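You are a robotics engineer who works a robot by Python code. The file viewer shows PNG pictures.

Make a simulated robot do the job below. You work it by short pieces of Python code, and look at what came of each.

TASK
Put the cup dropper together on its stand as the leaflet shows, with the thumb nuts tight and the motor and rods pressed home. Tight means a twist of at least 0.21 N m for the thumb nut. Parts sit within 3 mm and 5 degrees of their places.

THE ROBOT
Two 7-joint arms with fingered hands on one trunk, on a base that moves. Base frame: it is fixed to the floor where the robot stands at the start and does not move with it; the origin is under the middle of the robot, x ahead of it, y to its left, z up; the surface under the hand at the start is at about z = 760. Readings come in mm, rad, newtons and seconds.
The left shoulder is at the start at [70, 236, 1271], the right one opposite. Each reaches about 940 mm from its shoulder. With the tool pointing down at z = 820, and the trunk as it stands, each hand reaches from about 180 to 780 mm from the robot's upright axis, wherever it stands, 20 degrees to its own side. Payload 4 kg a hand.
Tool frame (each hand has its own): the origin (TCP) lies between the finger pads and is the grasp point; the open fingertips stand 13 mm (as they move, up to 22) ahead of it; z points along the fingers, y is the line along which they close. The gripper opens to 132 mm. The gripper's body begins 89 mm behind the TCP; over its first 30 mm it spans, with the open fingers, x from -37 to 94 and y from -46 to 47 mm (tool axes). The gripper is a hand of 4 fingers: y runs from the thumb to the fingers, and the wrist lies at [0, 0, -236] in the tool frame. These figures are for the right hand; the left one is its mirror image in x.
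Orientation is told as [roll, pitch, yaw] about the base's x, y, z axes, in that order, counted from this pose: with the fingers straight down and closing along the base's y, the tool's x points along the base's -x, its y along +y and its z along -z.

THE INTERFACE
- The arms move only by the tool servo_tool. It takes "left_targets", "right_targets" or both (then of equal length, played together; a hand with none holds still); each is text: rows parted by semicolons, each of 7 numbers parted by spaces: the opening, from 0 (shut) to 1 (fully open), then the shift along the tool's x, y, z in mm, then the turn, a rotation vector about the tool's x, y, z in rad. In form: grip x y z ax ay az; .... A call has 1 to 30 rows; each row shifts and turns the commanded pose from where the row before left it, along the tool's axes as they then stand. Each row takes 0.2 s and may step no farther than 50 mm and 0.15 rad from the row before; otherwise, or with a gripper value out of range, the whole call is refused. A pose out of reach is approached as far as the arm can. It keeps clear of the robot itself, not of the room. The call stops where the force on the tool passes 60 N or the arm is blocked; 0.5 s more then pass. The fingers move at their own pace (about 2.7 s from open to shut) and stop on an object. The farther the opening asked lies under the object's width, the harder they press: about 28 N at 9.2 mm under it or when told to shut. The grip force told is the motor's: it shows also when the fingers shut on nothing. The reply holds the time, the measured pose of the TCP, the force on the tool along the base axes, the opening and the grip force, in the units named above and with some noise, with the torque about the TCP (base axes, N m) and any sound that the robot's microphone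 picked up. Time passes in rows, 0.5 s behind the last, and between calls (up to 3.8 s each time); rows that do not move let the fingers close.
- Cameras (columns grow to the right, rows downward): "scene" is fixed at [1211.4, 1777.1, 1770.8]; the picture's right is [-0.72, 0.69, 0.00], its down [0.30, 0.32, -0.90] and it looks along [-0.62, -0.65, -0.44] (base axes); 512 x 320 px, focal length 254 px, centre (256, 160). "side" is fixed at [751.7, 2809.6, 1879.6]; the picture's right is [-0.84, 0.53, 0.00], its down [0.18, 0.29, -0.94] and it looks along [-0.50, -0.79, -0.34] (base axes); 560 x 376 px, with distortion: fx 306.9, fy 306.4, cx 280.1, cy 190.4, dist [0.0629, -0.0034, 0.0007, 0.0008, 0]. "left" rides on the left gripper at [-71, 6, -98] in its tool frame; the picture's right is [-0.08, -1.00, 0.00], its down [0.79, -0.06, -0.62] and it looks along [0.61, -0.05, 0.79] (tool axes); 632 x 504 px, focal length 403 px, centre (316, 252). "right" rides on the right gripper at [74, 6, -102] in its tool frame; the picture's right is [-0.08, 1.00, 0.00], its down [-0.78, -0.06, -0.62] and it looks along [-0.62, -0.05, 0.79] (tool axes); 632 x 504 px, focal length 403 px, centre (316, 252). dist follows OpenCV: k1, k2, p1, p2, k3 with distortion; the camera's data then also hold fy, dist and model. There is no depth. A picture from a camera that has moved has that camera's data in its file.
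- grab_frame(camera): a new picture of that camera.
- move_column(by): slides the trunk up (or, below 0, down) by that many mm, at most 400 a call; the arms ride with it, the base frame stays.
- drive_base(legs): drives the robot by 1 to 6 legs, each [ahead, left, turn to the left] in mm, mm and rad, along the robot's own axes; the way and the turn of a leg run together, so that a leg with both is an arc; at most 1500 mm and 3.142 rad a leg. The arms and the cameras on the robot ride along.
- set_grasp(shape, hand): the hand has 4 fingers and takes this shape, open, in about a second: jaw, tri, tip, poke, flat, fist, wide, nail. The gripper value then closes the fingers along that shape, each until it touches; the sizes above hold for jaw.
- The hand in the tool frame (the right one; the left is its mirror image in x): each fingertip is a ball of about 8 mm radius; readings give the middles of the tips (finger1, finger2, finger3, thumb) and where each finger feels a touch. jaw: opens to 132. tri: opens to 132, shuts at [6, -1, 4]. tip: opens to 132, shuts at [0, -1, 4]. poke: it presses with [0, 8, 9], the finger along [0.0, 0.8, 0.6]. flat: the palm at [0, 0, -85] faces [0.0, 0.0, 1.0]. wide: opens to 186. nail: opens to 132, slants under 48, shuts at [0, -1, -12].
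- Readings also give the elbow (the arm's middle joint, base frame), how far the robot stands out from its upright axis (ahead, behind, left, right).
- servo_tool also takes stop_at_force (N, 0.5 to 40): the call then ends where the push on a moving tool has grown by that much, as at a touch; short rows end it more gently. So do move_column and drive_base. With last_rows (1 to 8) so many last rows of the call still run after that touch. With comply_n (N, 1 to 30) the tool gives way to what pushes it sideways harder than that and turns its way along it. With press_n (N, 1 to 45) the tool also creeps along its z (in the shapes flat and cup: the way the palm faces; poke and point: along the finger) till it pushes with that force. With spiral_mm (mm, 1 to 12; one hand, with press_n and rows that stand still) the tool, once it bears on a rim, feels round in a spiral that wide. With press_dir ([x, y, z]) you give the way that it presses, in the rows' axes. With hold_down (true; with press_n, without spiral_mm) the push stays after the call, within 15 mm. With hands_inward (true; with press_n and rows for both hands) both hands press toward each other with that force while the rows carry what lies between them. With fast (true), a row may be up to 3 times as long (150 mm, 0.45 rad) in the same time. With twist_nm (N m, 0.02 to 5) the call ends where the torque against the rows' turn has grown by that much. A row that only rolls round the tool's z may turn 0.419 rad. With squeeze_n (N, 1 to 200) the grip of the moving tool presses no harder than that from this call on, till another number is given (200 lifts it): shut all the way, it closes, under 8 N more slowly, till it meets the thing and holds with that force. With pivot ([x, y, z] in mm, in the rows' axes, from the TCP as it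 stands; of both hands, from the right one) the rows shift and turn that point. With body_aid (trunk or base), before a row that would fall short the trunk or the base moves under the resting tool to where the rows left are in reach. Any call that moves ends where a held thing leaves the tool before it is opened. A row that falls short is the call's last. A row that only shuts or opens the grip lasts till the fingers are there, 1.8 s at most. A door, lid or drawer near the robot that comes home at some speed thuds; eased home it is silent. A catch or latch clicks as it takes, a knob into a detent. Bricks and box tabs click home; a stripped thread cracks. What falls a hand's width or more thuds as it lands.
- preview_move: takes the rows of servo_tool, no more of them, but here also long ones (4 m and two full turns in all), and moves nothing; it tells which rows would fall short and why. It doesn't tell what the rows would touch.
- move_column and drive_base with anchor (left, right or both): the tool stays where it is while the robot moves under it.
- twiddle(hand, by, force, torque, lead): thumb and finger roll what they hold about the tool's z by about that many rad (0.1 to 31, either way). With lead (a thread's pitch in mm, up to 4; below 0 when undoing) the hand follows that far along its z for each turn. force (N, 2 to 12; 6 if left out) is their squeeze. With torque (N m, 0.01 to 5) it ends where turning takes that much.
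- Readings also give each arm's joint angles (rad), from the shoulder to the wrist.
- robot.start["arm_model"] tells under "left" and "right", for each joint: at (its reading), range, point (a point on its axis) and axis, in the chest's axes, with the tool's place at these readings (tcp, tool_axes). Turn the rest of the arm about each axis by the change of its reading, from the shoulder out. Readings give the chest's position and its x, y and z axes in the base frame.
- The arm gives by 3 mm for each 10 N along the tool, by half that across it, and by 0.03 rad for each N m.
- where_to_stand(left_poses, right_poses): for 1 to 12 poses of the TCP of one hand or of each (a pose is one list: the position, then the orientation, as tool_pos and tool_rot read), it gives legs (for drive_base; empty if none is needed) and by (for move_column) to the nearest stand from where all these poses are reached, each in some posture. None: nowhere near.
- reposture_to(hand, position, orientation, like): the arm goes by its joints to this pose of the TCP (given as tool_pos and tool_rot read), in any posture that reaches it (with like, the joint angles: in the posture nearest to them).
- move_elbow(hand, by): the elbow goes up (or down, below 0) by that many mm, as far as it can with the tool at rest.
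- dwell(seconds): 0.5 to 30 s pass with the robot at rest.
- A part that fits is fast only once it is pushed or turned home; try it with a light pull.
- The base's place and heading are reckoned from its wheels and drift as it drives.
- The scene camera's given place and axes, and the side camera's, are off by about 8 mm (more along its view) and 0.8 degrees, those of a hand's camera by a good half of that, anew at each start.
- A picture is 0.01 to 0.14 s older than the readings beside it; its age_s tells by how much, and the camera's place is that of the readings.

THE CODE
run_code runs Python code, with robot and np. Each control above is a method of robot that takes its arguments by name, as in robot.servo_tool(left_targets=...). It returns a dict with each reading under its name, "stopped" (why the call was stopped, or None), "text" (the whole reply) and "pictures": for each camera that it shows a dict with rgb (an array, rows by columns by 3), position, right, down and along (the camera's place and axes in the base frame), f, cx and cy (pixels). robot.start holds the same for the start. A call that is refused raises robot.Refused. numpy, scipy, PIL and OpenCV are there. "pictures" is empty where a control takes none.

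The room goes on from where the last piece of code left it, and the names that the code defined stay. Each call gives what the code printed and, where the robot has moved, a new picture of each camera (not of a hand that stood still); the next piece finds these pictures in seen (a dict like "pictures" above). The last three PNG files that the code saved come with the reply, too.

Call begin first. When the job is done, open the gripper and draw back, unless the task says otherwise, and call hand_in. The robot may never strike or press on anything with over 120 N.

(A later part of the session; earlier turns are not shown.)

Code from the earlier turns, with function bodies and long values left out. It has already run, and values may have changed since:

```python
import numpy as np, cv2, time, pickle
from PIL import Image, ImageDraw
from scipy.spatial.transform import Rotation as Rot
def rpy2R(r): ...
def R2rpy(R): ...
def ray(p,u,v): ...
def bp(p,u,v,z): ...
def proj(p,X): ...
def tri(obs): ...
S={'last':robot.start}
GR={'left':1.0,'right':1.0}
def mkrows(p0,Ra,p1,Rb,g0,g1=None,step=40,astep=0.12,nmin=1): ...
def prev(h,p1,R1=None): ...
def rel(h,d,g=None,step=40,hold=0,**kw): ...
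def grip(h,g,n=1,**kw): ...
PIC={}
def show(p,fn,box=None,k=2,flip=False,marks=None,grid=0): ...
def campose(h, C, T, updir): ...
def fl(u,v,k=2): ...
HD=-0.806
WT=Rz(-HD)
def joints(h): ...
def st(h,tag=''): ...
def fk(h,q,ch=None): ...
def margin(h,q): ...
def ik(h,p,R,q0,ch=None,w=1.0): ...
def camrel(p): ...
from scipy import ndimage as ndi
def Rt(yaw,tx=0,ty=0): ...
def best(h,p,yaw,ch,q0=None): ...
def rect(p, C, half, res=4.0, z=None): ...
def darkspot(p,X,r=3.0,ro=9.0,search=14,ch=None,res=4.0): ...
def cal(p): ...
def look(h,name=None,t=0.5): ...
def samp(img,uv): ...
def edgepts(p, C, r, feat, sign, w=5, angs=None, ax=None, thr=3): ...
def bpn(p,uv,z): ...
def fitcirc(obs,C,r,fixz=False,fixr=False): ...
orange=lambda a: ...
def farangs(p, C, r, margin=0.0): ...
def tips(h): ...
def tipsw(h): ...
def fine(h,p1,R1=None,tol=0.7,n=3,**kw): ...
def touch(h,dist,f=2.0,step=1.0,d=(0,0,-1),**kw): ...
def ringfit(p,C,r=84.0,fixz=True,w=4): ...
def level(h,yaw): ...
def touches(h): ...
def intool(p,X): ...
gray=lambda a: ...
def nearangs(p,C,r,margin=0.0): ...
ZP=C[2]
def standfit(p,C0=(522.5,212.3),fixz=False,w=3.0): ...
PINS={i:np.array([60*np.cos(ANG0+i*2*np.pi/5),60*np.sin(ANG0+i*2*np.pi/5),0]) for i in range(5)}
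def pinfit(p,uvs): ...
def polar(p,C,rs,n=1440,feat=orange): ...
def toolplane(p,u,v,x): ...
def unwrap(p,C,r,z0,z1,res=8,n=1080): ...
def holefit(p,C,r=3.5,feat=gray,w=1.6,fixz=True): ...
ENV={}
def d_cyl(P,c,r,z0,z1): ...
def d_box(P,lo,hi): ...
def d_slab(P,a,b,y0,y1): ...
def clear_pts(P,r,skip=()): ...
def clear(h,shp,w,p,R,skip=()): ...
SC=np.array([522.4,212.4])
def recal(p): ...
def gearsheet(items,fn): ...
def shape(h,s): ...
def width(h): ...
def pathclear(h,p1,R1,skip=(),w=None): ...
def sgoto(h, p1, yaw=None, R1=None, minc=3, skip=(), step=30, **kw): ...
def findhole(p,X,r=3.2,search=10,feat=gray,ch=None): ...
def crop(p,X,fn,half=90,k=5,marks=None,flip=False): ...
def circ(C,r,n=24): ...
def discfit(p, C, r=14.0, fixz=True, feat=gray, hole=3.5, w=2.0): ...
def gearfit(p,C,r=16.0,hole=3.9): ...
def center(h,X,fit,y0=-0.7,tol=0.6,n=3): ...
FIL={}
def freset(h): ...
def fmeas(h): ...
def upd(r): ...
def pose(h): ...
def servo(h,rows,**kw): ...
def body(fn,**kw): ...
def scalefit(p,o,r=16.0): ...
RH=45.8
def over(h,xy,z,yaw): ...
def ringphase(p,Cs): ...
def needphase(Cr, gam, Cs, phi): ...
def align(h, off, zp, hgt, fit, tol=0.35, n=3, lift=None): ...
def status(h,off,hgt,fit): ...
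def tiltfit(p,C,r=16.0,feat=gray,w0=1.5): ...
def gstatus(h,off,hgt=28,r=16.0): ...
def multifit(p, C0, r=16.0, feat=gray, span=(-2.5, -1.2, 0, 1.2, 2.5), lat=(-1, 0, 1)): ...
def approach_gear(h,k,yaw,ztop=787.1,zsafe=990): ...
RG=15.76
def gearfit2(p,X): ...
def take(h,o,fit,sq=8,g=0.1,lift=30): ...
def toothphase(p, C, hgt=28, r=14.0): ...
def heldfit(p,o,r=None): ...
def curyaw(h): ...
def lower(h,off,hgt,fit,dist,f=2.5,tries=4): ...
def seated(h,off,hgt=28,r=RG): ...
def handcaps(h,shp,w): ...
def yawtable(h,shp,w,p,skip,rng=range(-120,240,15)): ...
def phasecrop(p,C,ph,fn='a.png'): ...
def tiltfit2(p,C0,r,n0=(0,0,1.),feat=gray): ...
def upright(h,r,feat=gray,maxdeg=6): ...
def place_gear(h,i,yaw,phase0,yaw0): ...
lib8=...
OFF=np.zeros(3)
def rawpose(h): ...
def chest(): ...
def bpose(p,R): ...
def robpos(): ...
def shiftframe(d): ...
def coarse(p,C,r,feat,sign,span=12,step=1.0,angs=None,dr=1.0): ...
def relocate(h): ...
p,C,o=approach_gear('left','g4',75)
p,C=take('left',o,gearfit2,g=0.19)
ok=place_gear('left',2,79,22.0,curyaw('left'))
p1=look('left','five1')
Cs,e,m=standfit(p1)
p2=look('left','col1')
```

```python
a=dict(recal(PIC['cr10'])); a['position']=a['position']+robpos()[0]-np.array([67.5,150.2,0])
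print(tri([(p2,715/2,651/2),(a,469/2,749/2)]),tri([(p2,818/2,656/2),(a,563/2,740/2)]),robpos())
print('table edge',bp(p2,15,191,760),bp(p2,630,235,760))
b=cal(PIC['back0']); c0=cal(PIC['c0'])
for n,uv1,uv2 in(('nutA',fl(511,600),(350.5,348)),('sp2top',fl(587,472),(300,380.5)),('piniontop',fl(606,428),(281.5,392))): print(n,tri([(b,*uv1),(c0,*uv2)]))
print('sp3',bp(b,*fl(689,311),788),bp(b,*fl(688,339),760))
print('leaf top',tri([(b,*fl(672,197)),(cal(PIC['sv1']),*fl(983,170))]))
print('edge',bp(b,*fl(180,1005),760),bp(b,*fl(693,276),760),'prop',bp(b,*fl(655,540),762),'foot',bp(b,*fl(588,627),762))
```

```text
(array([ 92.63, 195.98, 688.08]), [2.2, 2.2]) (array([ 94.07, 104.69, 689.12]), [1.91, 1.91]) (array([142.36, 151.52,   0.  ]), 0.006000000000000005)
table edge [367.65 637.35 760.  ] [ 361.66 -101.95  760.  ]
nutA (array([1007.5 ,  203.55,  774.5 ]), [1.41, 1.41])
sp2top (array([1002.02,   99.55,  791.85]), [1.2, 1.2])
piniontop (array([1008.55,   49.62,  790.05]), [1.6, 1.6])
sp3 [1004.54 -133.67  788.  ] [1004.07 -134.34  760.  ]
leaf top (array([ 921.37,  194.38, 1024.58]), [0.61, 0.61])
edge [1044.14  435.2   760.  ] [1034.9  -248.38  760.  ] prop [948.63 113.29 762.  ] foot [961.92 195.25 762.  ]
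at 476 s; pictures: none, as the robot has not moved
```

```python
def wallview(p,x,y0=220,y1=620,z0=790,z1=930,res=1.0):
    Y,Z=np.meshgrid(np.arange(y1,y0,-res),np.arange(z1,z0,-res));uv=proj(p,np.stack([np.full_like(Y,x),Y,Z],-1))
    g=samp(gray(p['rgb'].astype(float)),uv);a=p['rgb'].astype(float);bl=samp(a[...,2]-a[...,1],uv)
    ok=(uv[...,0]>3)&(uv[...,0]<629)&(uv[...,1]>3)&(uv[...,1]<501)&(g>70)&(bl>0)
    ok=ndi.binary_erosion(ndi.binary_closing(ok,iterations=2),iterations=20)
    return ndi.gaussian_filter(g,2.5)-ndi.gaussian_filter(g,9),ok
cams={k:cal(PIC[k]) for k in('ct2','cl1','cl3','cl0','c0','back0')}
for a_,b_ in(('ct2','cl3'),('cl1','c0'),('cl1','back0'),('ct2','c0'),('cl3','back0')):
    out=[]
    for x in range(1050,1125,3):
        A,ma=wallview(cams[a_],x);B,mb=wallview(cams[b_],x);m=ma&mb
        out.append((np.corrcoef(A[m],B[m])[0,1] if m.sum()>500 else -1,x,m.sum()))
    print(a_,b_,max(out))
t,R=pose('right'); print(t)
pp,Rl=campose('left',[560,430,1230],t+[0,0,150],[0,0,1]); print(pp,Rl[:,2],prev('left',pp,Rl))
```

```text
ct2 cl3 (np.float64(0.9096632904323486), 1065, np.int64(33904))
cl1 c0 (np.float64(0.7976546555796094), 1065, np.int64(10323))
cl1 back0 (np.float64(0.7103244354202021), 1065, np.int64(6215))
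ct2 c0 (np.float64(0.8808787269691069), 1068, np.int64(23123))
cl3 back0 (np.float64(0.8941059893932402), 1065, np.int64(16658))
[ 586.33 -111.68 1039.44]
[ 564.55  311.09 1216.67] [ 0.04 -0.74 -0.68] every row is in reach
left fingertips at the last pose, as now bent (base frame): [[564.0, -106.0, 1201.0], [553.0, -112.0, 1221.0], [539.0, -121.0, 1237.0], [694.0, -257.0, 1235.0]]
at 476 s; pictures: scene, side
```

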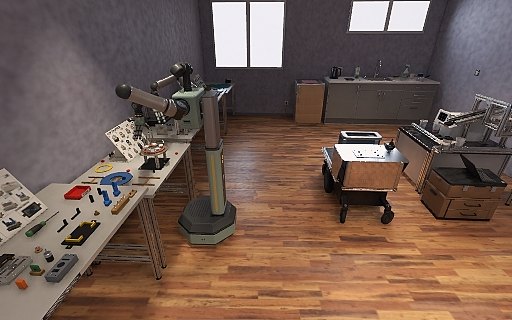

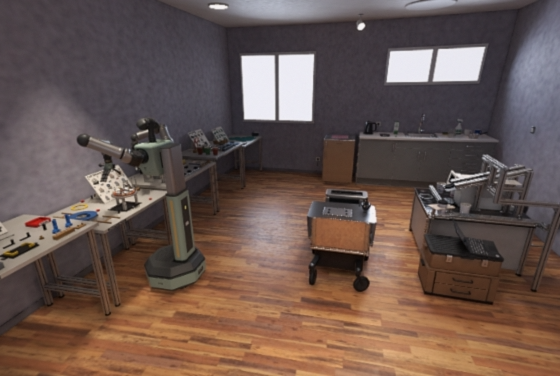

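```python
shape('right','jaw'); grip('right',0.23,2)
sgoto('right',[560,-40,1060],0)
t,R=pose('right')
pp,Rl=campose('left',[560,420,1230],t+[0,0,140],[0,0,1])
sgoto('left',pp,R1=Rl)
def sideview(pl,t,fn,y=None):
    # the picture laid on the upright plane y=t[1]; 2.5 px per mm, +x to the left
    k=2.5;Xs,Zs=np.meshgrid(t[0]+np.arange(200,-200,-1/k),t[2]+np.arange(360,-40,-1/k));uv=proj(pl,np.stack([Xs,np.full_like(Xs,t[1]),Zs],-1))-0.5
    im=cv2.remap(pl['rgb'],uv[...,0].astype(np.float32),uv[...,1].astype(np.float32),cv2.INTER_CUBIC)
    im=Image.fromarray((255*(im/255.)**0.7).astype(np.uint8));d=ImageDraw.Draw(im)
    for x in range(-100,101,20):
        for z in range(-20,360,20): d.ellipse([(200-x)*k-1,(360-z)*k-1,(200-x)*k+1,(360-z)*k+1],fill=(0,255,0))
        d.text(((200-x)*k-8,985),str(x),fill=(255,255,0))
    for z in range(-20,360,20): d.text((220,(360-z)*k-5),str(z),fill=(255,255,0))
    im.save(fn)
pl=look('left','hand0'); sideview(pl,pose('right')[0],'a.png')
sgoto('right',[560,-40,1060],90); pl=look('left','hand90'); sideview(pl,pose('right')[0],'b.png'); print(joints('right'),fk('right',joints('right'))[2])
```

```text
[ 2.3   0.7  -2.16  2.25 -1.17  0.37 -0.1 ] [[ 209.16   -9.5  1284.21]
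 [ 209.6   -82.7  1284.41]
 [ 269.41 -149.33 1337.67]
 [ 433.05 -284.77 1460.14]
 [ 528.36  -35.5  1369.37]
 [ 556.7   -38.22 1296.29]
 [ 556.61  -38.03 1241.29]]
at 490 s; pictures: scene, right, left, side, a.png, b.png
```

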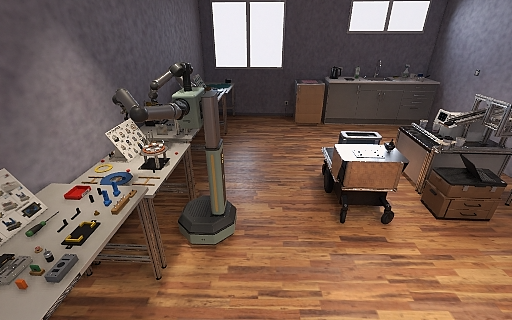

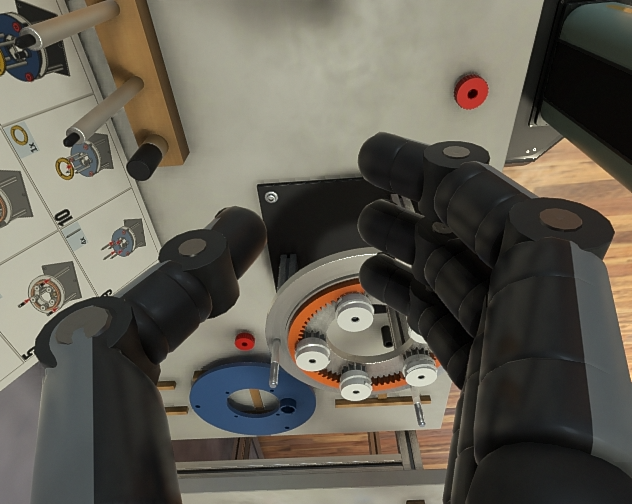

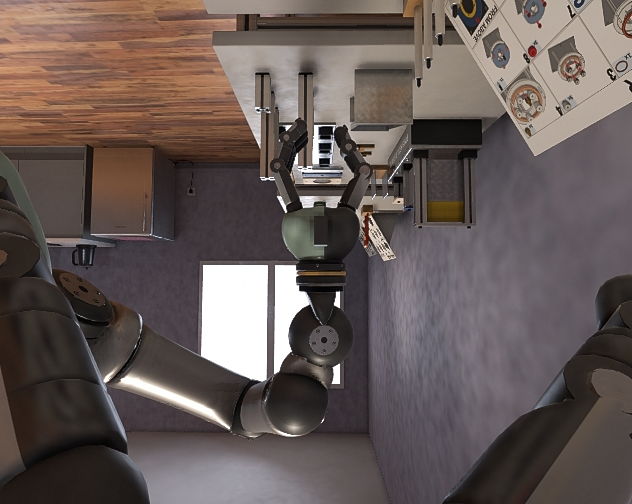

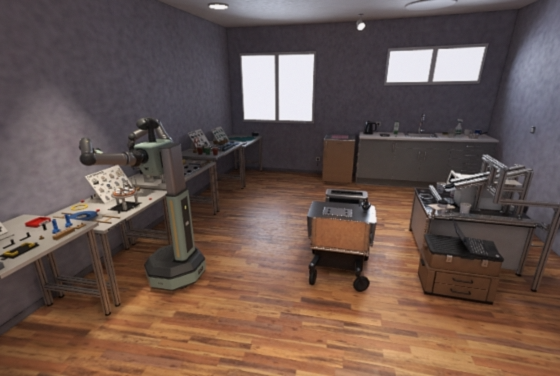

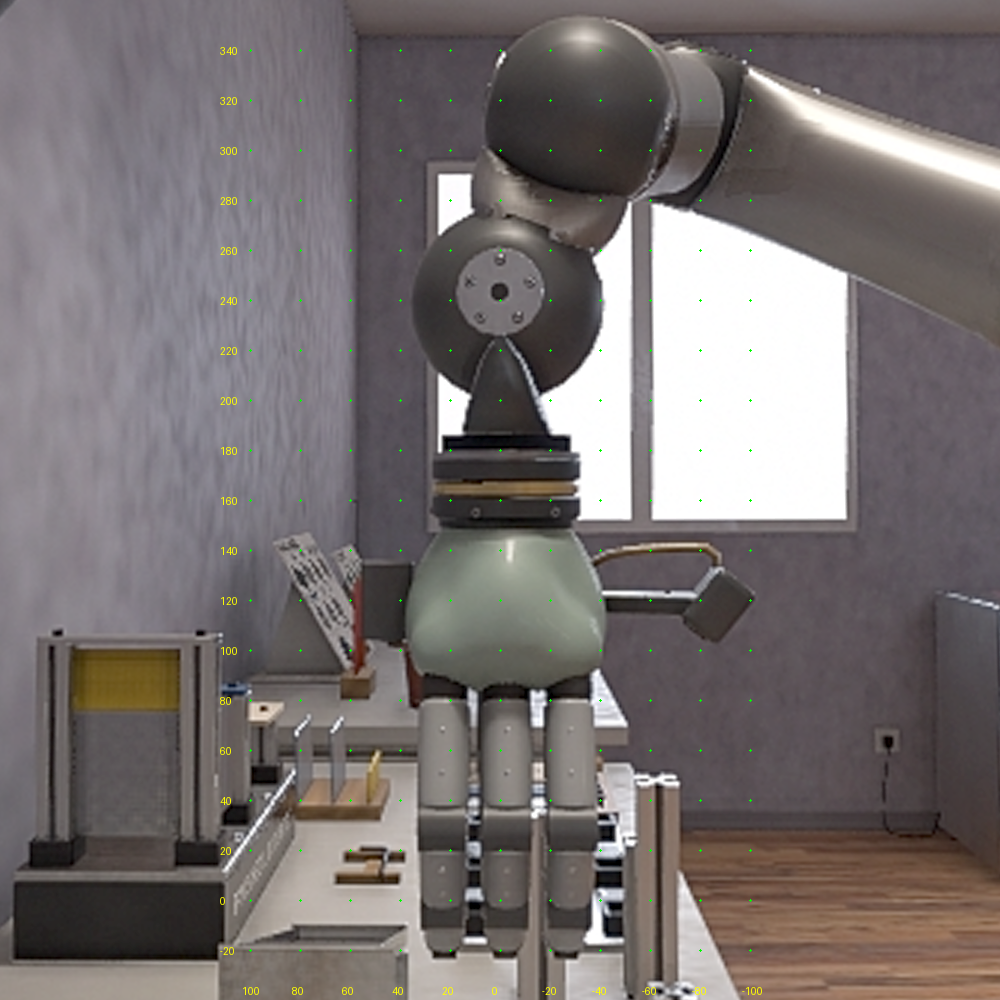

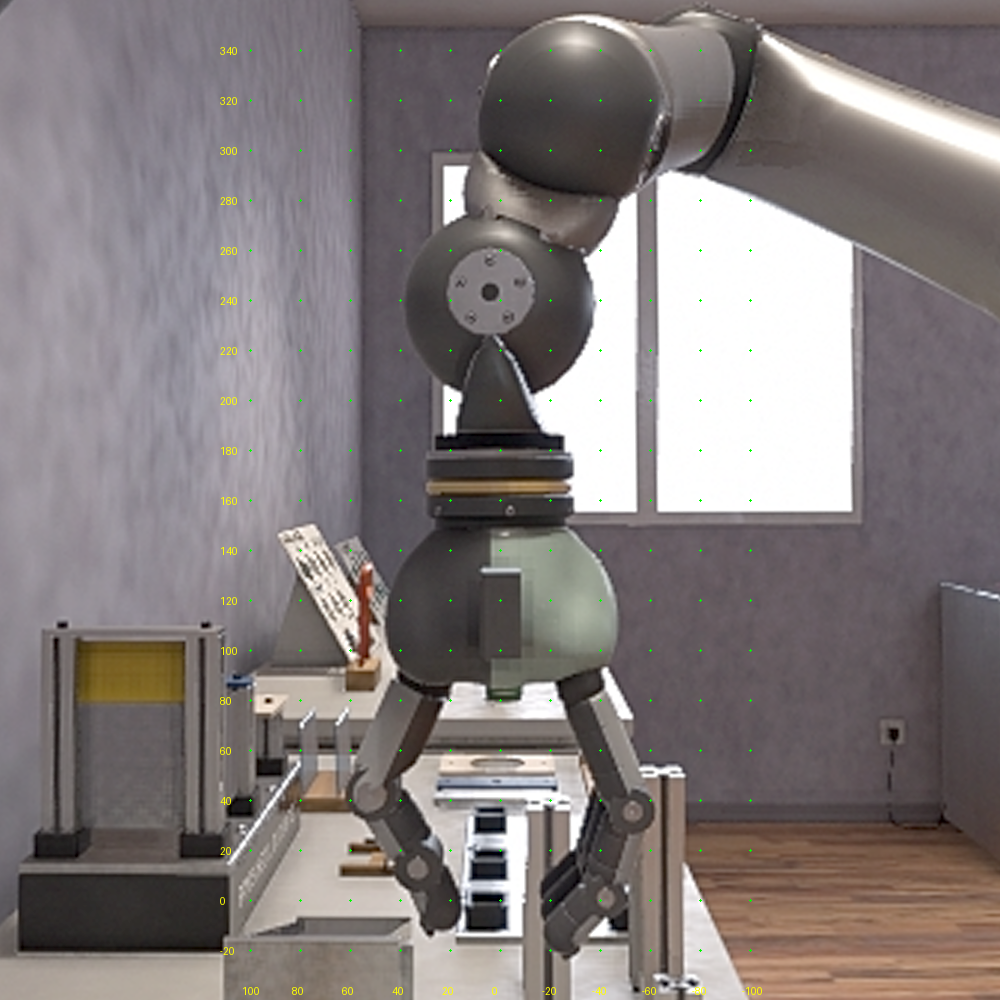

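```python
lib9=r'''
def handcaps(h,shp,w):
    m=1 if h=='right' else -1; caps=[]; held=shp.endswith('+'); shp=shp.rstrip('+')
    if shp=='wide': shp='jaw'
    def chain(pts,rs,n=6):
        for a,b,ra,rb in zip(pts[:-1],pts[1:],rs[:-1],rs[1:]):
            for s in np.linspace(0,1,n): caps.append([*(np.array(a)+(np.array(b)-np.array(a))*s),ra+(rb-ra)*s])
    dz=-15 if shp=='nail' and w<48 else 0; zt=4.5+dz-max(0,w-135)*0.35
    act=lambda x:chain([(x,w/2+7.5,zt),(x,min(w/2+22,w*0.33+34,w/2+12+max(0,132-w)*0.1),zt-17-dz*0.6),(x,39+0.27*w+(8 if dz else 0),-42),(x,32,-88)],[8.5,10.5,11.5,11])
    def idle(x):
        chain([(x,103,-11),(x,93,-32),(x,73,-56),(x,32,-88)],[8.5,10.5,11.5,11])
        if held:
            chain([(x,74,5),(x,72,-20),(x,63,-50),(x,32,-88)],[8.5,10.5,11.5,11]);chain([(x,89,-1),(x,83,-26),(x,68,-53),(x,32,-88)],[8.5,10.5,11.5,11])
    act(0)
    (act if shp in('jaw','tri') else idle)(23*m); (act if shp=='jaw' else idle)(-23*m)
    chain([(0,-w/2-9,zt),(0,-w/2-17.5-(8 if dz else 0)+max(0,w-60)*0.1,zt-21-dz*0.6),(0,-min(39+0.37*w,74)-(6 if dz else 0),-42),(0,-28,-88)],[8.5,10.5,12,12])
    for x in(-10,10):
        for y in(-16,16):
            for z in(-112,-120): caps.append([x,y,z,30])
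    for x in(-23,23): caps.append([x,28,-98,14])
    chain([(40*m,6,-120),(80*m,6,-120)],[8,8]); chain([(87*m,0,-118),(87*m,12,-118)],[16,16],3); chain([(40*m,6,-138),(85*m,6,-140)],[4,4])
    chain([(-48*m,0,-108),(-48*m,0,-131)],[9,9],4)
    chain([(0,0,-150),(0,0,-200)],[30,28]); caps.append([0,0,-237,39])
    return np.array(caps)
def armcaps(h,q,ch=None):
    P=fk(h,q,ch)[2];c=[]
    for a,b,ra,rb in((P[5],P[4],36,39),(P[4],P[3],39,48),(P[3],P[1],50,55)):
        for s in np.linspace(0,1,10): c.append([*(a+(b-a)*s),ra+(rb-ra)*s])
    return np.array(c)
'''
open('lib9.py','w').write(lib9); exec(lib9)
print(toolplane if False else '', [np.round(o+d*(113-o[1])/d[1]) for o,d in (ray(b,*fl(*uv)) for uv in((655,540),(750,566),(850,590)))])
sgoto('left',[560,470,1100],110); sgoto('right',[500,-100,1100],45)
r=body(robot.drive_base,legs=[[220,0,0]],stop_at_force=15); print(robpos(),r['text'].split('\n')[-1]); st('left'); st('right')
```

```text
[array([949., 113., 762.]), array([885., 113., 761.]), array([822., 113., 764.])]
(array([359.15, 146.94,   0.  ]), 0.006000000000000005) chest axes: [[0.6975, -0.7166, -0.0023], [0.7166, 0.6975, -0.0001], [0.0017, -0.0015, 1.0]]
 l t 499.0 p [ 778.4  467.4 1102.6] rpy(deg) [ -0.2   0.1 110.3] F [ 0.  -0.3 -0.1] M [0.   0.   0.02] w 184.3 ff 0.0 stop None
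 r t 499.0 p [ 723.4  -98.3 1102.9] rpy(deg) [-0.2 -0.1 45.4] F [-0.5 -1.1  0.6] M [ 0.   -0.01  0.05] w 30.6 ff 0.1 stop None
at 499 s; pictures: scene, right, left, side
```

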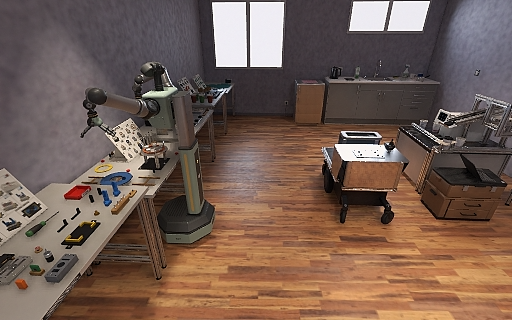

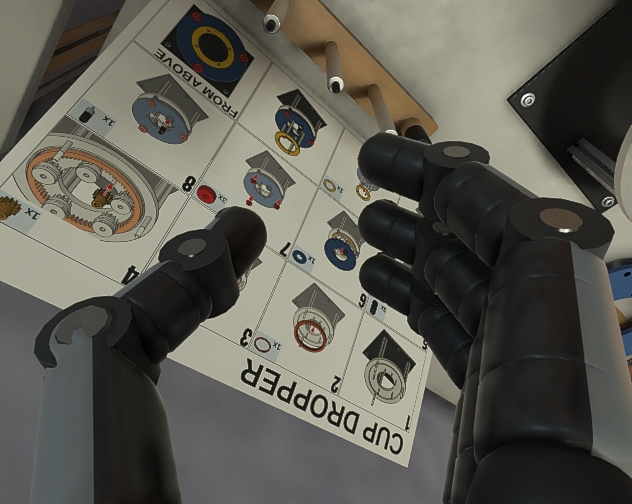

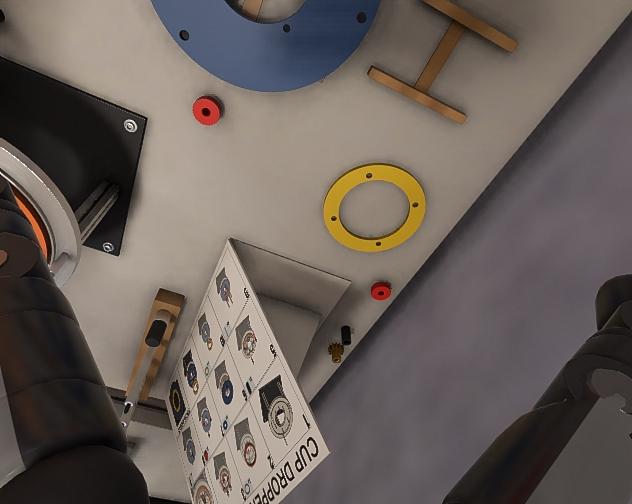

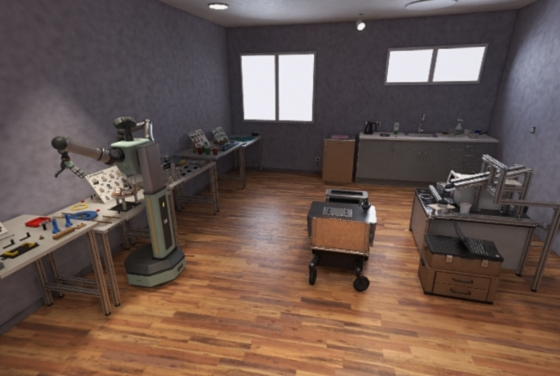

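```python
ENV['wall']=(d_box,(1060,-2000,0),(1200,2000,3000)); ENV['leaflet']=(d_slab,(778,760),(921,1024),-215,198)
ENV['cover']=(d_cyl,(711,505),108,760,800)
shape('left','jaw'); pA=look('left','bk1')
sgoto('left',[940,400,1000],90); pB=look('left','bk2')
R=Rt(90,0,22); print(R[:,2]); sgoto('left',[945,330,900],R1=R); pC=look('left','bk3')
show(pB,'a.png',k=2,grid=50); show(pC,'b.png',k=2,grid=50)
```

```text
[-0.   -0.37 -0.93]
at 505 s; pictures: scene, left, side, a.png, b.png
```

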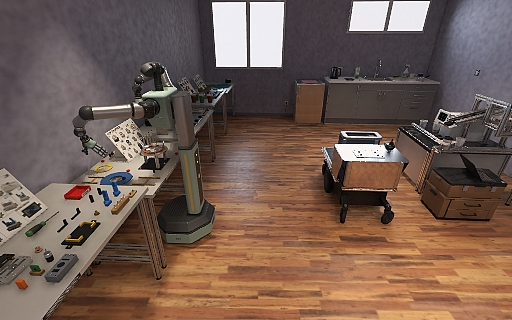

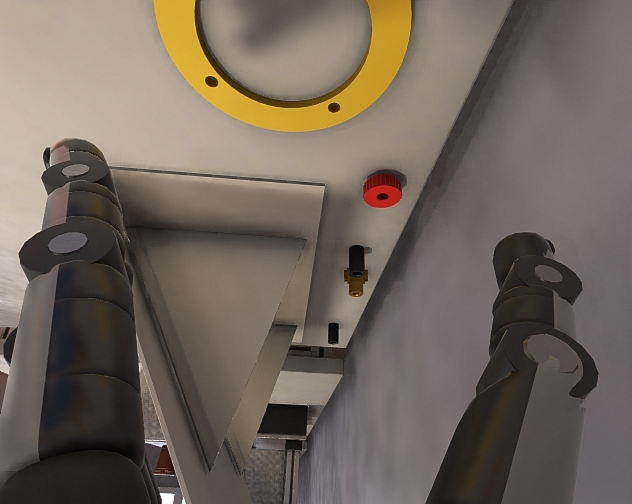

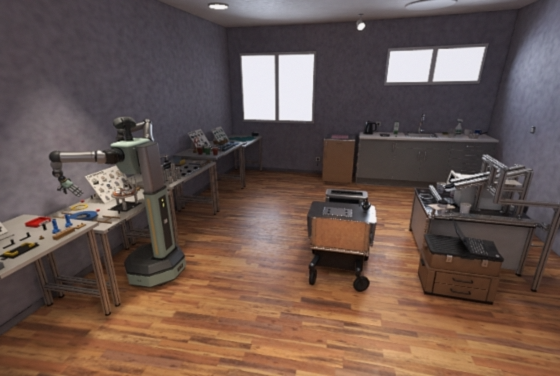

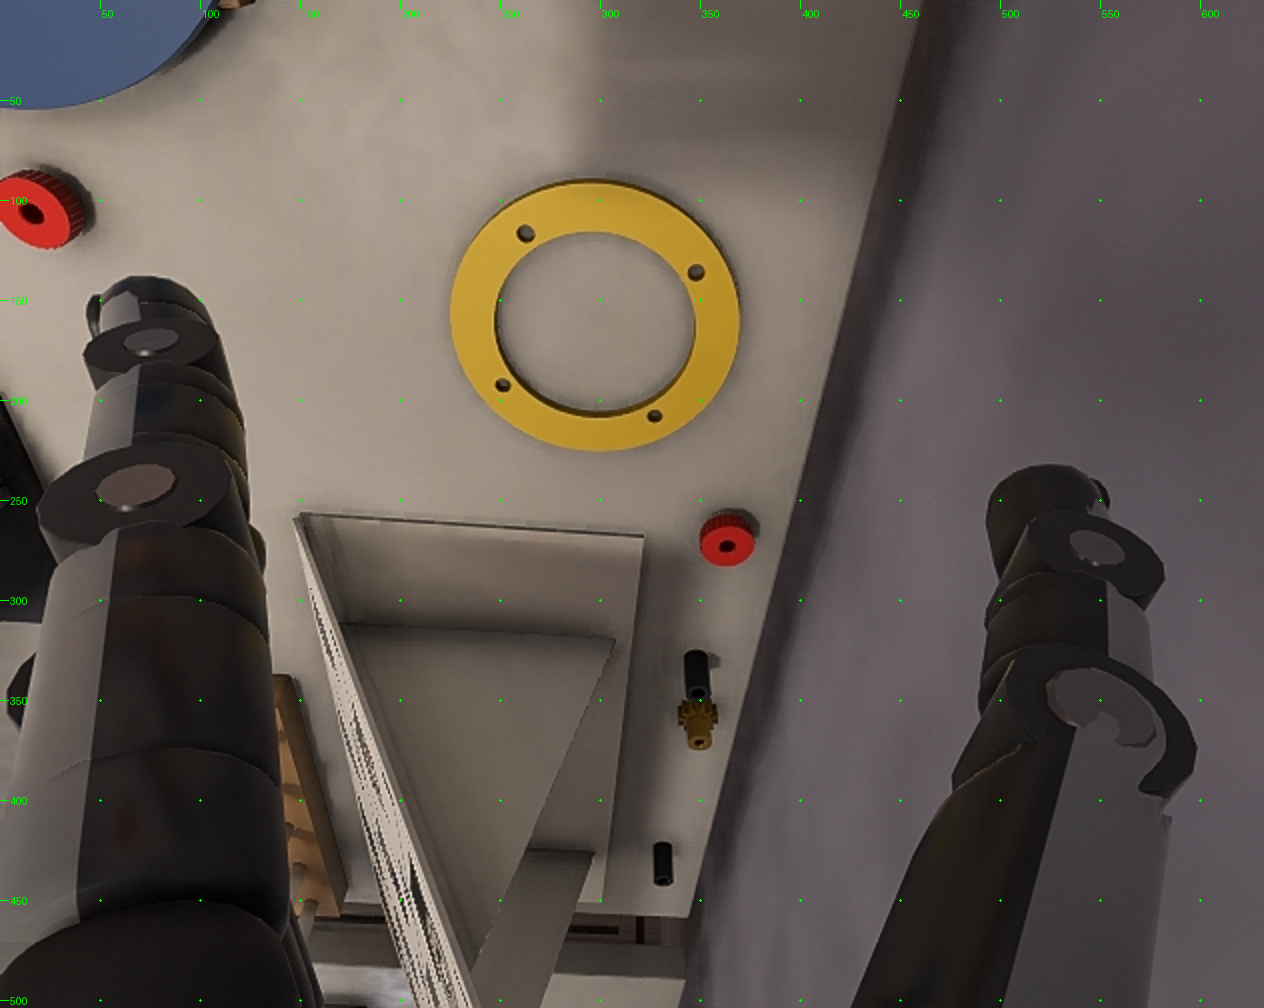

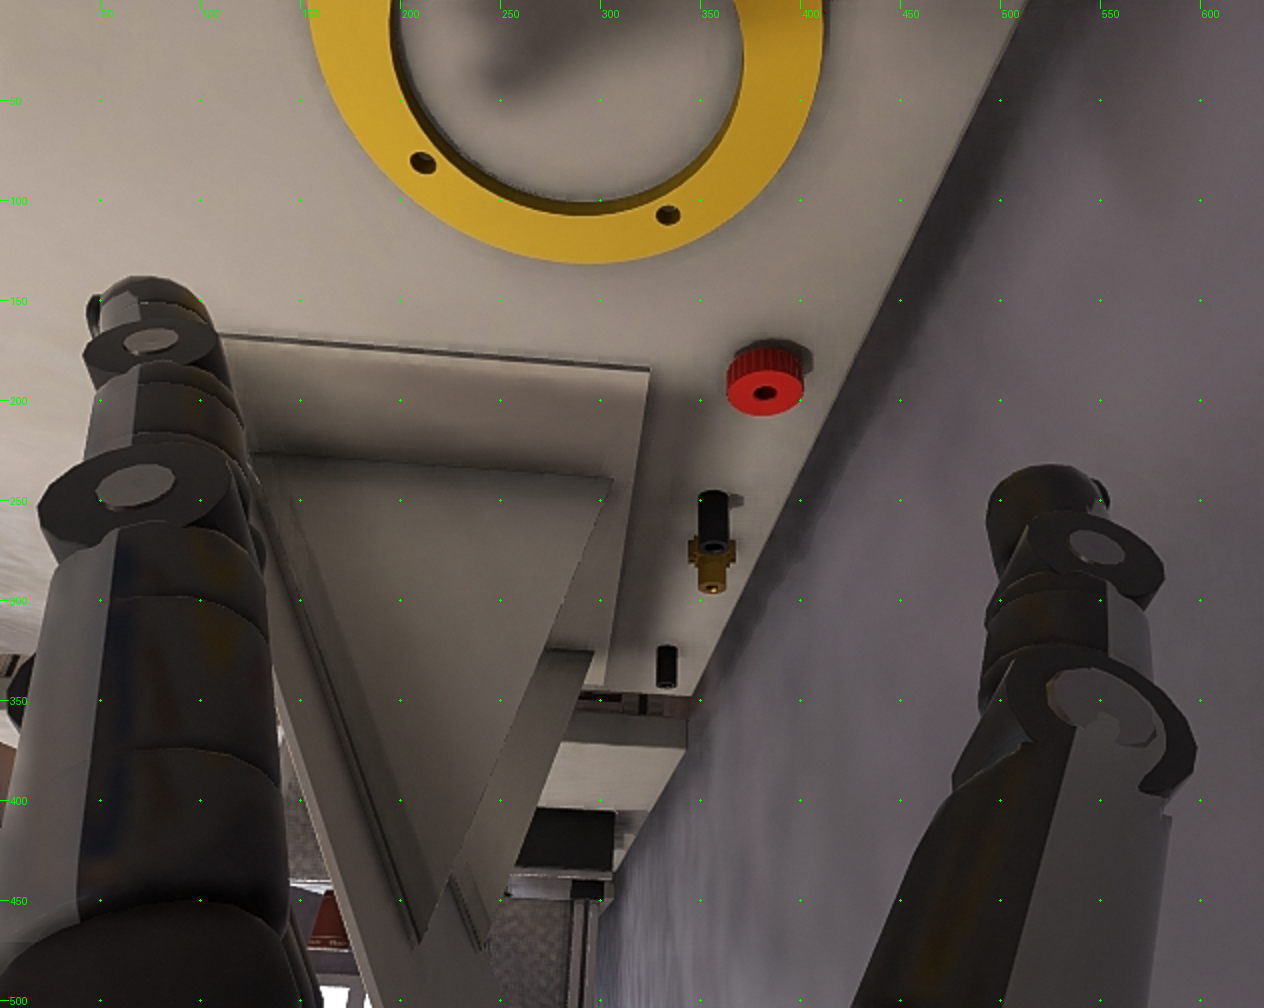

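```python
M={}
for n,a_,b_ in(('nut',(727,546),(765,393)),('sp2',(698,692),(714,547)),('pinion',(700,742),(712,589)),('sp3',(663,882),(667,685)),('gus1',(615,640),(613,479)),('gus2',(594,852),(594,651)),('foot',(643,537),(650,371)),('corner',(687,917),(692,695))):
    M[n],e=tri([(pB,a_[0]/2,a_[1]/2),(pC,b_[0]/2,b_[1]/2)]); print(n,M[n],e)
def ony(p,u,v,y): o,d=ray(p,u,v); return o+d*(y-o[1])/d[1]
print('gus top',ony(pC,209,473,M['gus1'][1]),ony(pC,241,476,M['gus2'][1]))
print('edge',bp(pB,457,0,760),bp(pB,343.5,458,760)); print('leaf top',tri([(pA,330,455),(cal(PIC['back0']),*fl(672,197))]))
for x0,kw in((0,dict(y0=60,y1=330,z0=790,z1=900)),):
  for A_,B_ in((pA,pB),(pB,pC),(pA,pC)):
    out=[]
    for x in range(1045,1085,2):
        A,ma=wallview(A_,x,**kw);B,mb=wallview(B_,x,**kw);m=ma&mb
        out.append((np.corrcoef(A[m],B[m])[0,1] if m.sum()>500 else -1,x,m.sum()))
    print(max(out))
```

```text
nut [1004.99  200.01  772.82] [0.62, 0.62]
sp2 [1001.01   94.03  787.38] [0.52, 0.52]
pinion [1007.84   44.89  787.98] [0.84, 0.84]
sp3 [1002.34 -147.63  782.78] [0.24, 0.24]
gus1 [948.74 106.   759.24] [0.53, 0.53]
gus2 [ 945.74 -151.14  758.13] [0.6, 0.6]
foot [959.81 192.05 759.61] [0.43, 0.43]
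corner [1037.   -269.17  752.47] [0.11, 0.11]
gus top [886.81 106.   966.15] [ 885.69 -151.14  964.71]
edge [1039.23  456.08  760.  ] [1034.54 -251.28  760.  ]
leaf top (array([ 926.99,  177.02, 1017.43]), [0.9, 0.9])
(np.float64(0.8452769118290168), 1063, np.int64(14916))
(np.float64(0.6059631111970372), 1063, np.int64(10575))
(np.float64(0.6711787012840131), 1059, np.int64(11158))
at 505 s; pictures: none, as the robot has not moved
```

```python
def d_tri(P,y,A,B,Cc):
    Q=P[:,[0,2]];V=[np.array(v,float) for v in(A,B,Cc)];ds=[];ins=np.ones(len(Q),bool)
    for a,b in zip(V,V[1:]+V[:1]):
        t=np.clip((Q-a)@(b-a)/((b-a)@(b-a)),0,1);ds.append(np.linalg.norm(Q-a-t[:,None]*(b-a),axis=1));e=b-a;ins&=(e[0]*(Q[:,1]-a[1])-e[1]*(Q[:,0]-a[0]))>0
    return np.hypot(np.where(ins,0,np.min(ds,0)),P[:,1]-y)-4
del ENV['prop']
ENV['gus1']=(d_tri,107,(779,760),(949,760),(887,966)); ENV['gus2']=(d_tri,-143,(779,760),(947,760),(886,966))
ENV['leaflet']=(d_slab,(778,760),(922,1024),-225,196)
ENV['pinion']=(d_cyl,(1007.8,46),7,760,790); ENV['pinion_t']=(d_cyl,(1007.8,46),14,760,771)
ENV['sp2']=(d_cyl,(1001,95),7,760,791); ENV['sp3']=(d_cyl,(1002.5,-139),7,760,791); ENV['nutA']=(d_cyl,(1005,200),14,760,775)
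def fullclear(h,shp,w,p,R,skip=(),q0=None):
    c=clear(h,shp,w,p,R,skip)[0]
    q,e=ik(h,np.array(p,float),R,joints(h) if q0 is None else q0,w=3.0); a=armcaps(h,q); ca=clear_pts(a[:,:3],a[:,3])[0]
    return c,ca,round(e,1),round(margin(h,q).min(),2)
for name,P_ in(('pinion',[1007.8,46,788]),('sp2',[1001,95,789]),('sp3',[1002.5,-139,789])):
    for shp in('jaw','tip+'):
        res=[]
        for yw in range(-20,91,10):
            for ty in(0,4,8,12):
                R=Rt(yw,0,-ty); c=clear('right',shp,24,P_,R,skip=(name,name+'_t','table')+(('pinion','pinion_t') if name=='sp2' else ()))[0]; res.append((c[0],yw,ty,c[1]))
        res.sort(reverse=True); print(name,shp,res[:5])
print(Rt(30,0,-8)[:,2])
```

```text
pinion jaw [(4.6, 20, 8, 'sp2'), (4.2, 20, 4, 'sp2'), (2.7, 0, 4, 'sp2'), (2.4, 10, 8, 'sp2'), (2.4, 0, 8, 'sp2')]
pinion tip+ [(4.6, 20, 8, 'sp2'), (4.5, -10, 8, 'sp2'), (4.2, 20, 4, 'sp2'), (3.5, -10, 4, 'wall'), (2.7, 0, 4, 'sp2')]
sp2 jaw [(12.1, 20, 4, 'wall'), (11.4, 30, 4, 'gus1'), (9.5, 40, 0, 'gus1'), (9.4, 30, 8, 'leaflet'), (8.4, 30, 0, 'wall')]
sp2 tip+ [(15.1, 30, 4, 'wall'), (11.1, 40, 0, 'wall'), (9.4, 30, 8, 'leaflet'), (8.8, 20, 4, 'nutA'), (8.4, 30, 0, 'wall')]
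sp3 jaw [(15.5, 40, 4, 'gus2'), (14.2, 40, 8, 'leaflet'), (13.6, 30, 4, 'wall'), (10.9, 30, 8, 'leaflet'), (10.7, 50, 4, 'wall')]
sp3 tip+ [(15.6, 40, 4, 'wall'), (14.2, 40, 8, 'leaflet'), (13.6, 30, 4, 'wall'), (10.9, 30, 8, 'leaflet'), (10.7, 50, 4, 'wall')]
[ 0.12  0.07 -0.99]
at 505 s; pictures: none, as the robot has not moved
```

```python
def plan_down(h,shp,w,y,xend,zend,endopts,skip,ztop=1075,xs=np.arange(980,1026,3.),yaws=np.arange(0,91,10),tys=(0,4,8),sgn=-1):
    zs=np.r_[np.arange(ztop,zend+25,-12.),zend+18,zend+9,zend];caps=handcaps(h,shp,w)
    env={k:v for k,v in ENV.items() if k in('wall','leaflet','gus1','gus2','pinion','pinion_t','sp2','sp3','nutA') and k not in skip}
    Cc=np.zeros((len(zs),len(xs),len(yaws),len(tys)))
    for j,yw in enumerate(yaws):
        for k,ty in enumerate(tys):
            P0=caps[:,:3]@Rt(yw,0,sgn*ty).T
            PP=(P0[None,None]+np.stack(np.broadcast_arrays(xs[None,:],y,zs[:,None]),-1)[:,:,None,:]).reshape(-1,3)
            d=np.min([fn(PP,*a) for fn,*a in env.values()],0).reshape(len(zs),len(xs),-1)-caps[:,3]
            Cc[:,:,j,k]=d.min(2)
    cost=np.exp(-np.minimum(Cc,30)/3.);V=np.full(Cc.shape[1:],np.inf);ix=np.abs(xs-xend).argmin()
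    for yw,ty in endopts: V[ix,list(yaws).index(yw),tys.index(ty)]=0
    Vs=[V+cost[-1]];nxt=[]
    for i in range(len(zs)-2,-1,-1):
        Vp=np.pad(Vs[-1],1,constant_values=np.inf);bestv=np.full(V.shape,np.inf);arg=np.zeros(V.shape+(3,),int)
        for dx in(0,-1,1):
            for dy in(0,-1,1):
                for dt in(0,-1,1):
                    if i>=len(zs)-4 and (dx or dy or dt): continue
                    v=Vp[1+dx:1+dx+V.shape[0],1+dy:1+dy+V.shape[1],1+dt:1+dt+V.shape[2]]+2e-4*(abs(dx)+abs(dy)+abs(dt));m=v<bestv;bestv[m]=v[m];arg[m]=(dx,dy,dt)
        Vs.append(bestv+cost[i]);nxt.append(arg)
    s=np.array(np.unravel_index(Vs[-1].argmin(),V.shape));path=[]
    for i in range(len(zs)):
        path.append((xs[s[0]]+(xend-xs[ix]),zs[i],yaws[s[1]],tys[s[2]],Cc[(i,*s)]))
        if i<len(zs)-1: s=s+nxt[len(zs)-2-i][tuple(s)]
    return np.array(path)
for shp in('jaw','tip+'):
    P_=plan_down('right',shp,24,95,1001,789,[(yw,ty) for yw in(20,30,40) for ty in(0,4,8)],('sp2',)); print(shp,P_[:,4].min()); print(P_[::2].T)
```

```text
jaw 11.273299790895855
[[ 989.    989.    992.    995.   1001.    995.    989.    986.    986.    992.    998.   1001.   1001.  ]
 [1075.   1051.   1027.   1003.    979.    955.    931.    907.    883.    859.    835.    807.    789.  ]
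 [  10.     10.     10.     10.     30.     50.     70.     80.     80.     60.     40.     30.     30.  ]
 [   8.      8.      8.      8.      8.      0.      0.      0.      4.      8.      4.      4.      4.  ]
 [  29.99   29.99   26.99   23.99   18.41   15.52   14.01   14.6    15.36   17.04   15.09   15.06   11.27]]
tip+ 3.5823613884114103
[[ 989.    989.    989.    995.   1001.   1007.   1001.   1004.   1004.   1007.   1004.   1001.   1001.  ]
 [1075.   1051.   1027.   1003.    979.    955.    931.    907.    883.    859.    835.    807.    789.  ]
 [   0.      0.      0.      0.     10.     30.     50.     60.     50.     40.     40.     30.     30.  ]
 [   8.      8.      8.      8.      8.      8.      0.      4.      0.      4.      8.      4.      4.  ]
 [  29.5    29.5    29.5    23.5    17.99   13.86   10.32    3.58    7.32   11.06   15.75   15.06   11.27]]
at 505 s; pictures: none, as the robot has not moved
```

```python
def wp_down(y,xe,yawe=30):
    return [([988,y,1075],Rt(75,0,-2)),([988,y,980],Rt(75,0,-2)),([988,y,885],Rt(75,0,-2)),([992,y,859],Rt(60,0,-6)),([xe-3,y,838],Rt(40,0,-4)),([xe,y,822],Rt(yawe,0,-4))]
def checkway(h,shp,w,way,skip=()):
    q=joints(h);worst=[]
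    for (a,Ra),(b,Rb) in zip(way[:-1],way[1:]):
        rv=Rot.from_matrix(Ra.T@Rb).as_rotvec()
        cs=[clear(h,shp,w,np.array(a)+(np.array(b)-np.array(a))*s,Ra@Rot.from_rotvec(rv*s).as_matrix(),skip)[0] for s in np.linspace(0,1,12)]
        q,e=ik(h,np.array(b,float),Rb,q,w=3.0);ac=armcaps(h,q); print(b,min(cs),'arm',clear_pts(ac[:,:3],ac[:,3])[0],round(e,1),q,round(margin(h,q).min(),2))
way=wp_down(95,1001); checkway('right','jaw',24,[pose('right')]+way)
```

```text
[988, 95, 1075] (14.1, 'wall') arm (38.2, 'wall') 0.0 [ 2.08  0.1  -2.21  1.24 -1.13  0.67 -0.16] 0.33
[988, 95, 980] (2.5, 'leaflet') arm (38.2, 'wall') 0.0 [ 1.87  0.12 -2.14  1.22 -1.13  0.46 -0.18] 0.34
[988, 95, 885] (2.5, 'leaflet') arm (38.2, 'wall') 0.0 [ 1.65  0.12 -2.06  1.1  -1.13  0.29 -0.27] 0.34
[992, 95, 859] (14.1, 'wall') arm (44.4, 'wall') 0.0 [ 1.56  0.19 -1.97  1.13 -1.09  0.16 -0.05] 0.37
[998, 95, 838] (13.7, 'leaflet') arm (38.7, 'wall') 0.0 [ 1.51  0.12 -1.97  1.01 -1.12  0.14  0.25] 0.35
[1001, 95, 822] (13.7, 'leaflet') arm (35.0, 'leaflet') 0.0 [ 1.46  0.1  -1.95  0.95 -1.12  0.11  0.39] 0.34
at 505 s; pictures: none, as the robot has not moved
```

```python
def wp_down(y,xe,dx=0):
    W=[(989,1075,10,8),(991,1030,10,8),(995,1003,15,8),(1000,979,30,6),(995,955,50,1),(989,931,68,0),(986,907,78,0),(986,883,78,4),(992,859,60,7)]
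    return [([x+dx,y,z],Rt(yw,0,-ty)) for x,z,yw,ty in W]+[([xe-3,y,838],Rt(40,0,-4)),([xe,y,822],Rt(30,0,-4))]
def runway(h,way,f=4,step=12):
    p,R=pose(h);rows=[]
    for b,Rb in way:
        rows+=mkrows(p,R,np.array(b,float),Rb,GR[h],step=step,astep=0.1);p,R=np.array(b,float),Rb
    r=servo(h,rows,**({} if f is None else {'stop_at_force':f})); st(h); return r
way=wp_down(95,1001); checkway('right','jaw',24,[pose('right')]+way)
```

```text
[989, 95, 1075] (30.0, 'wall') arm (67.4, 'wall') 0.0 [ 2.09  0.17 -2.13  1.4  -1.12  0.46  1.06] 0.34
[991, 95, 1030] (28.0, 'wall') arm (65.4, 'wall') 0.0 [ 1.99  0.19 -2.1   1.39 -1.12  0.36  1.05] 0.35
[995, 95, 1003] (23.5, 'leaflet') arm (60.8, 'wall') 0.0 [ 1.92  0.19 -2.08  1.37 -1.11  0.31  0.94] 0.35
[1000, 95, 979] (18.3, 'leaflet') arm (45.4, 'wall') 0.0 [ 1.85  0.18 -2.08  1.28 -1.11  0.34  0.62] 0.35
[995, 95, 955] (14.7, 'leaflet') arm (31.7, 'wall') 0.0 [ 1.81  0.09 -2.14  1.15 -1.14  0.43  0.22] 0.33
[989, 95, 931] (14.5, 'leaflet') arm (35.0, 'wall') 0.0 [ 1.76  0.08 -2.13  1.14 -1.14  0.4  -0.09] 0.32
[986, 95, 907] (13.4, 'leaflet') arm (38.0, 'wall') 0.0 [ 1.71  0.09 -2.11  1.12 -1.14  0.35 -0.28] 0.32
[986, 95, 883] (13.9, 'leaflet') arm (41.4, 'wall') 0.0 [ 1.63  0.16 -2.03  1.14 -1.11  0.26 -0.32] 0.36
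[992, 95, 859] (15.6, 'wall') arm (46.4, 'wall') 0.0 [ 1.55  0.21 -1.95  1.15 -1.09  0.14 -0.06] 0.38
[998, 95, 838] (13.7, 'leaflet') arm (38.7, 'wall') 0.0 [ 1.51  0.12 -1.97  1.01 -1.12  0.14  0.25] 0.35
[1001, 95, 822] (13.7, 'leaflet') arm (35.0, 'leaflet') 0.0 [ 1.46  0.1  -1.95  0.95 -1.12  0.11  0.39] 0.34
at 505 s; pictures: none, as the robot has not moved
```

```python
grip('right',24/132,2)
sgoto('right',way[0][0],R1=way[0][1])
r=runway('right',way[1:5]); pl=look('left'); show(pl,'a.png',k=1.5,flip=True)
if not r['stopped']:
    r=runway('right',way[5:]); pl=look('left'); show(pl,'b.png',k=1.5,flip=True)
p=look('right'); show(p,'c.png',k=2,grid=50,marks=proj(p,circ([1001,95,790],7,12)))
```

```text
r t 515.7 p [993.9  94.  954. ] rpy(deg) [ 0.  -0.6 50. ] F [-0.   0.1 -0.8] M [ 0.01 -0.01 -0.02] w 24.3 ff 0.1 stop None
 r t 522.1 p [1001.6   94.2  823.3] rpy(deg) [-0.2 -4.3 29.9] F [ 0.1  0.  -0.7] M [-0.01 -0.04  0.02] w 24.3 ff 0.1 stop None
at 523 s; pictures: scene, right, side, a.png, b.png, c.png
```

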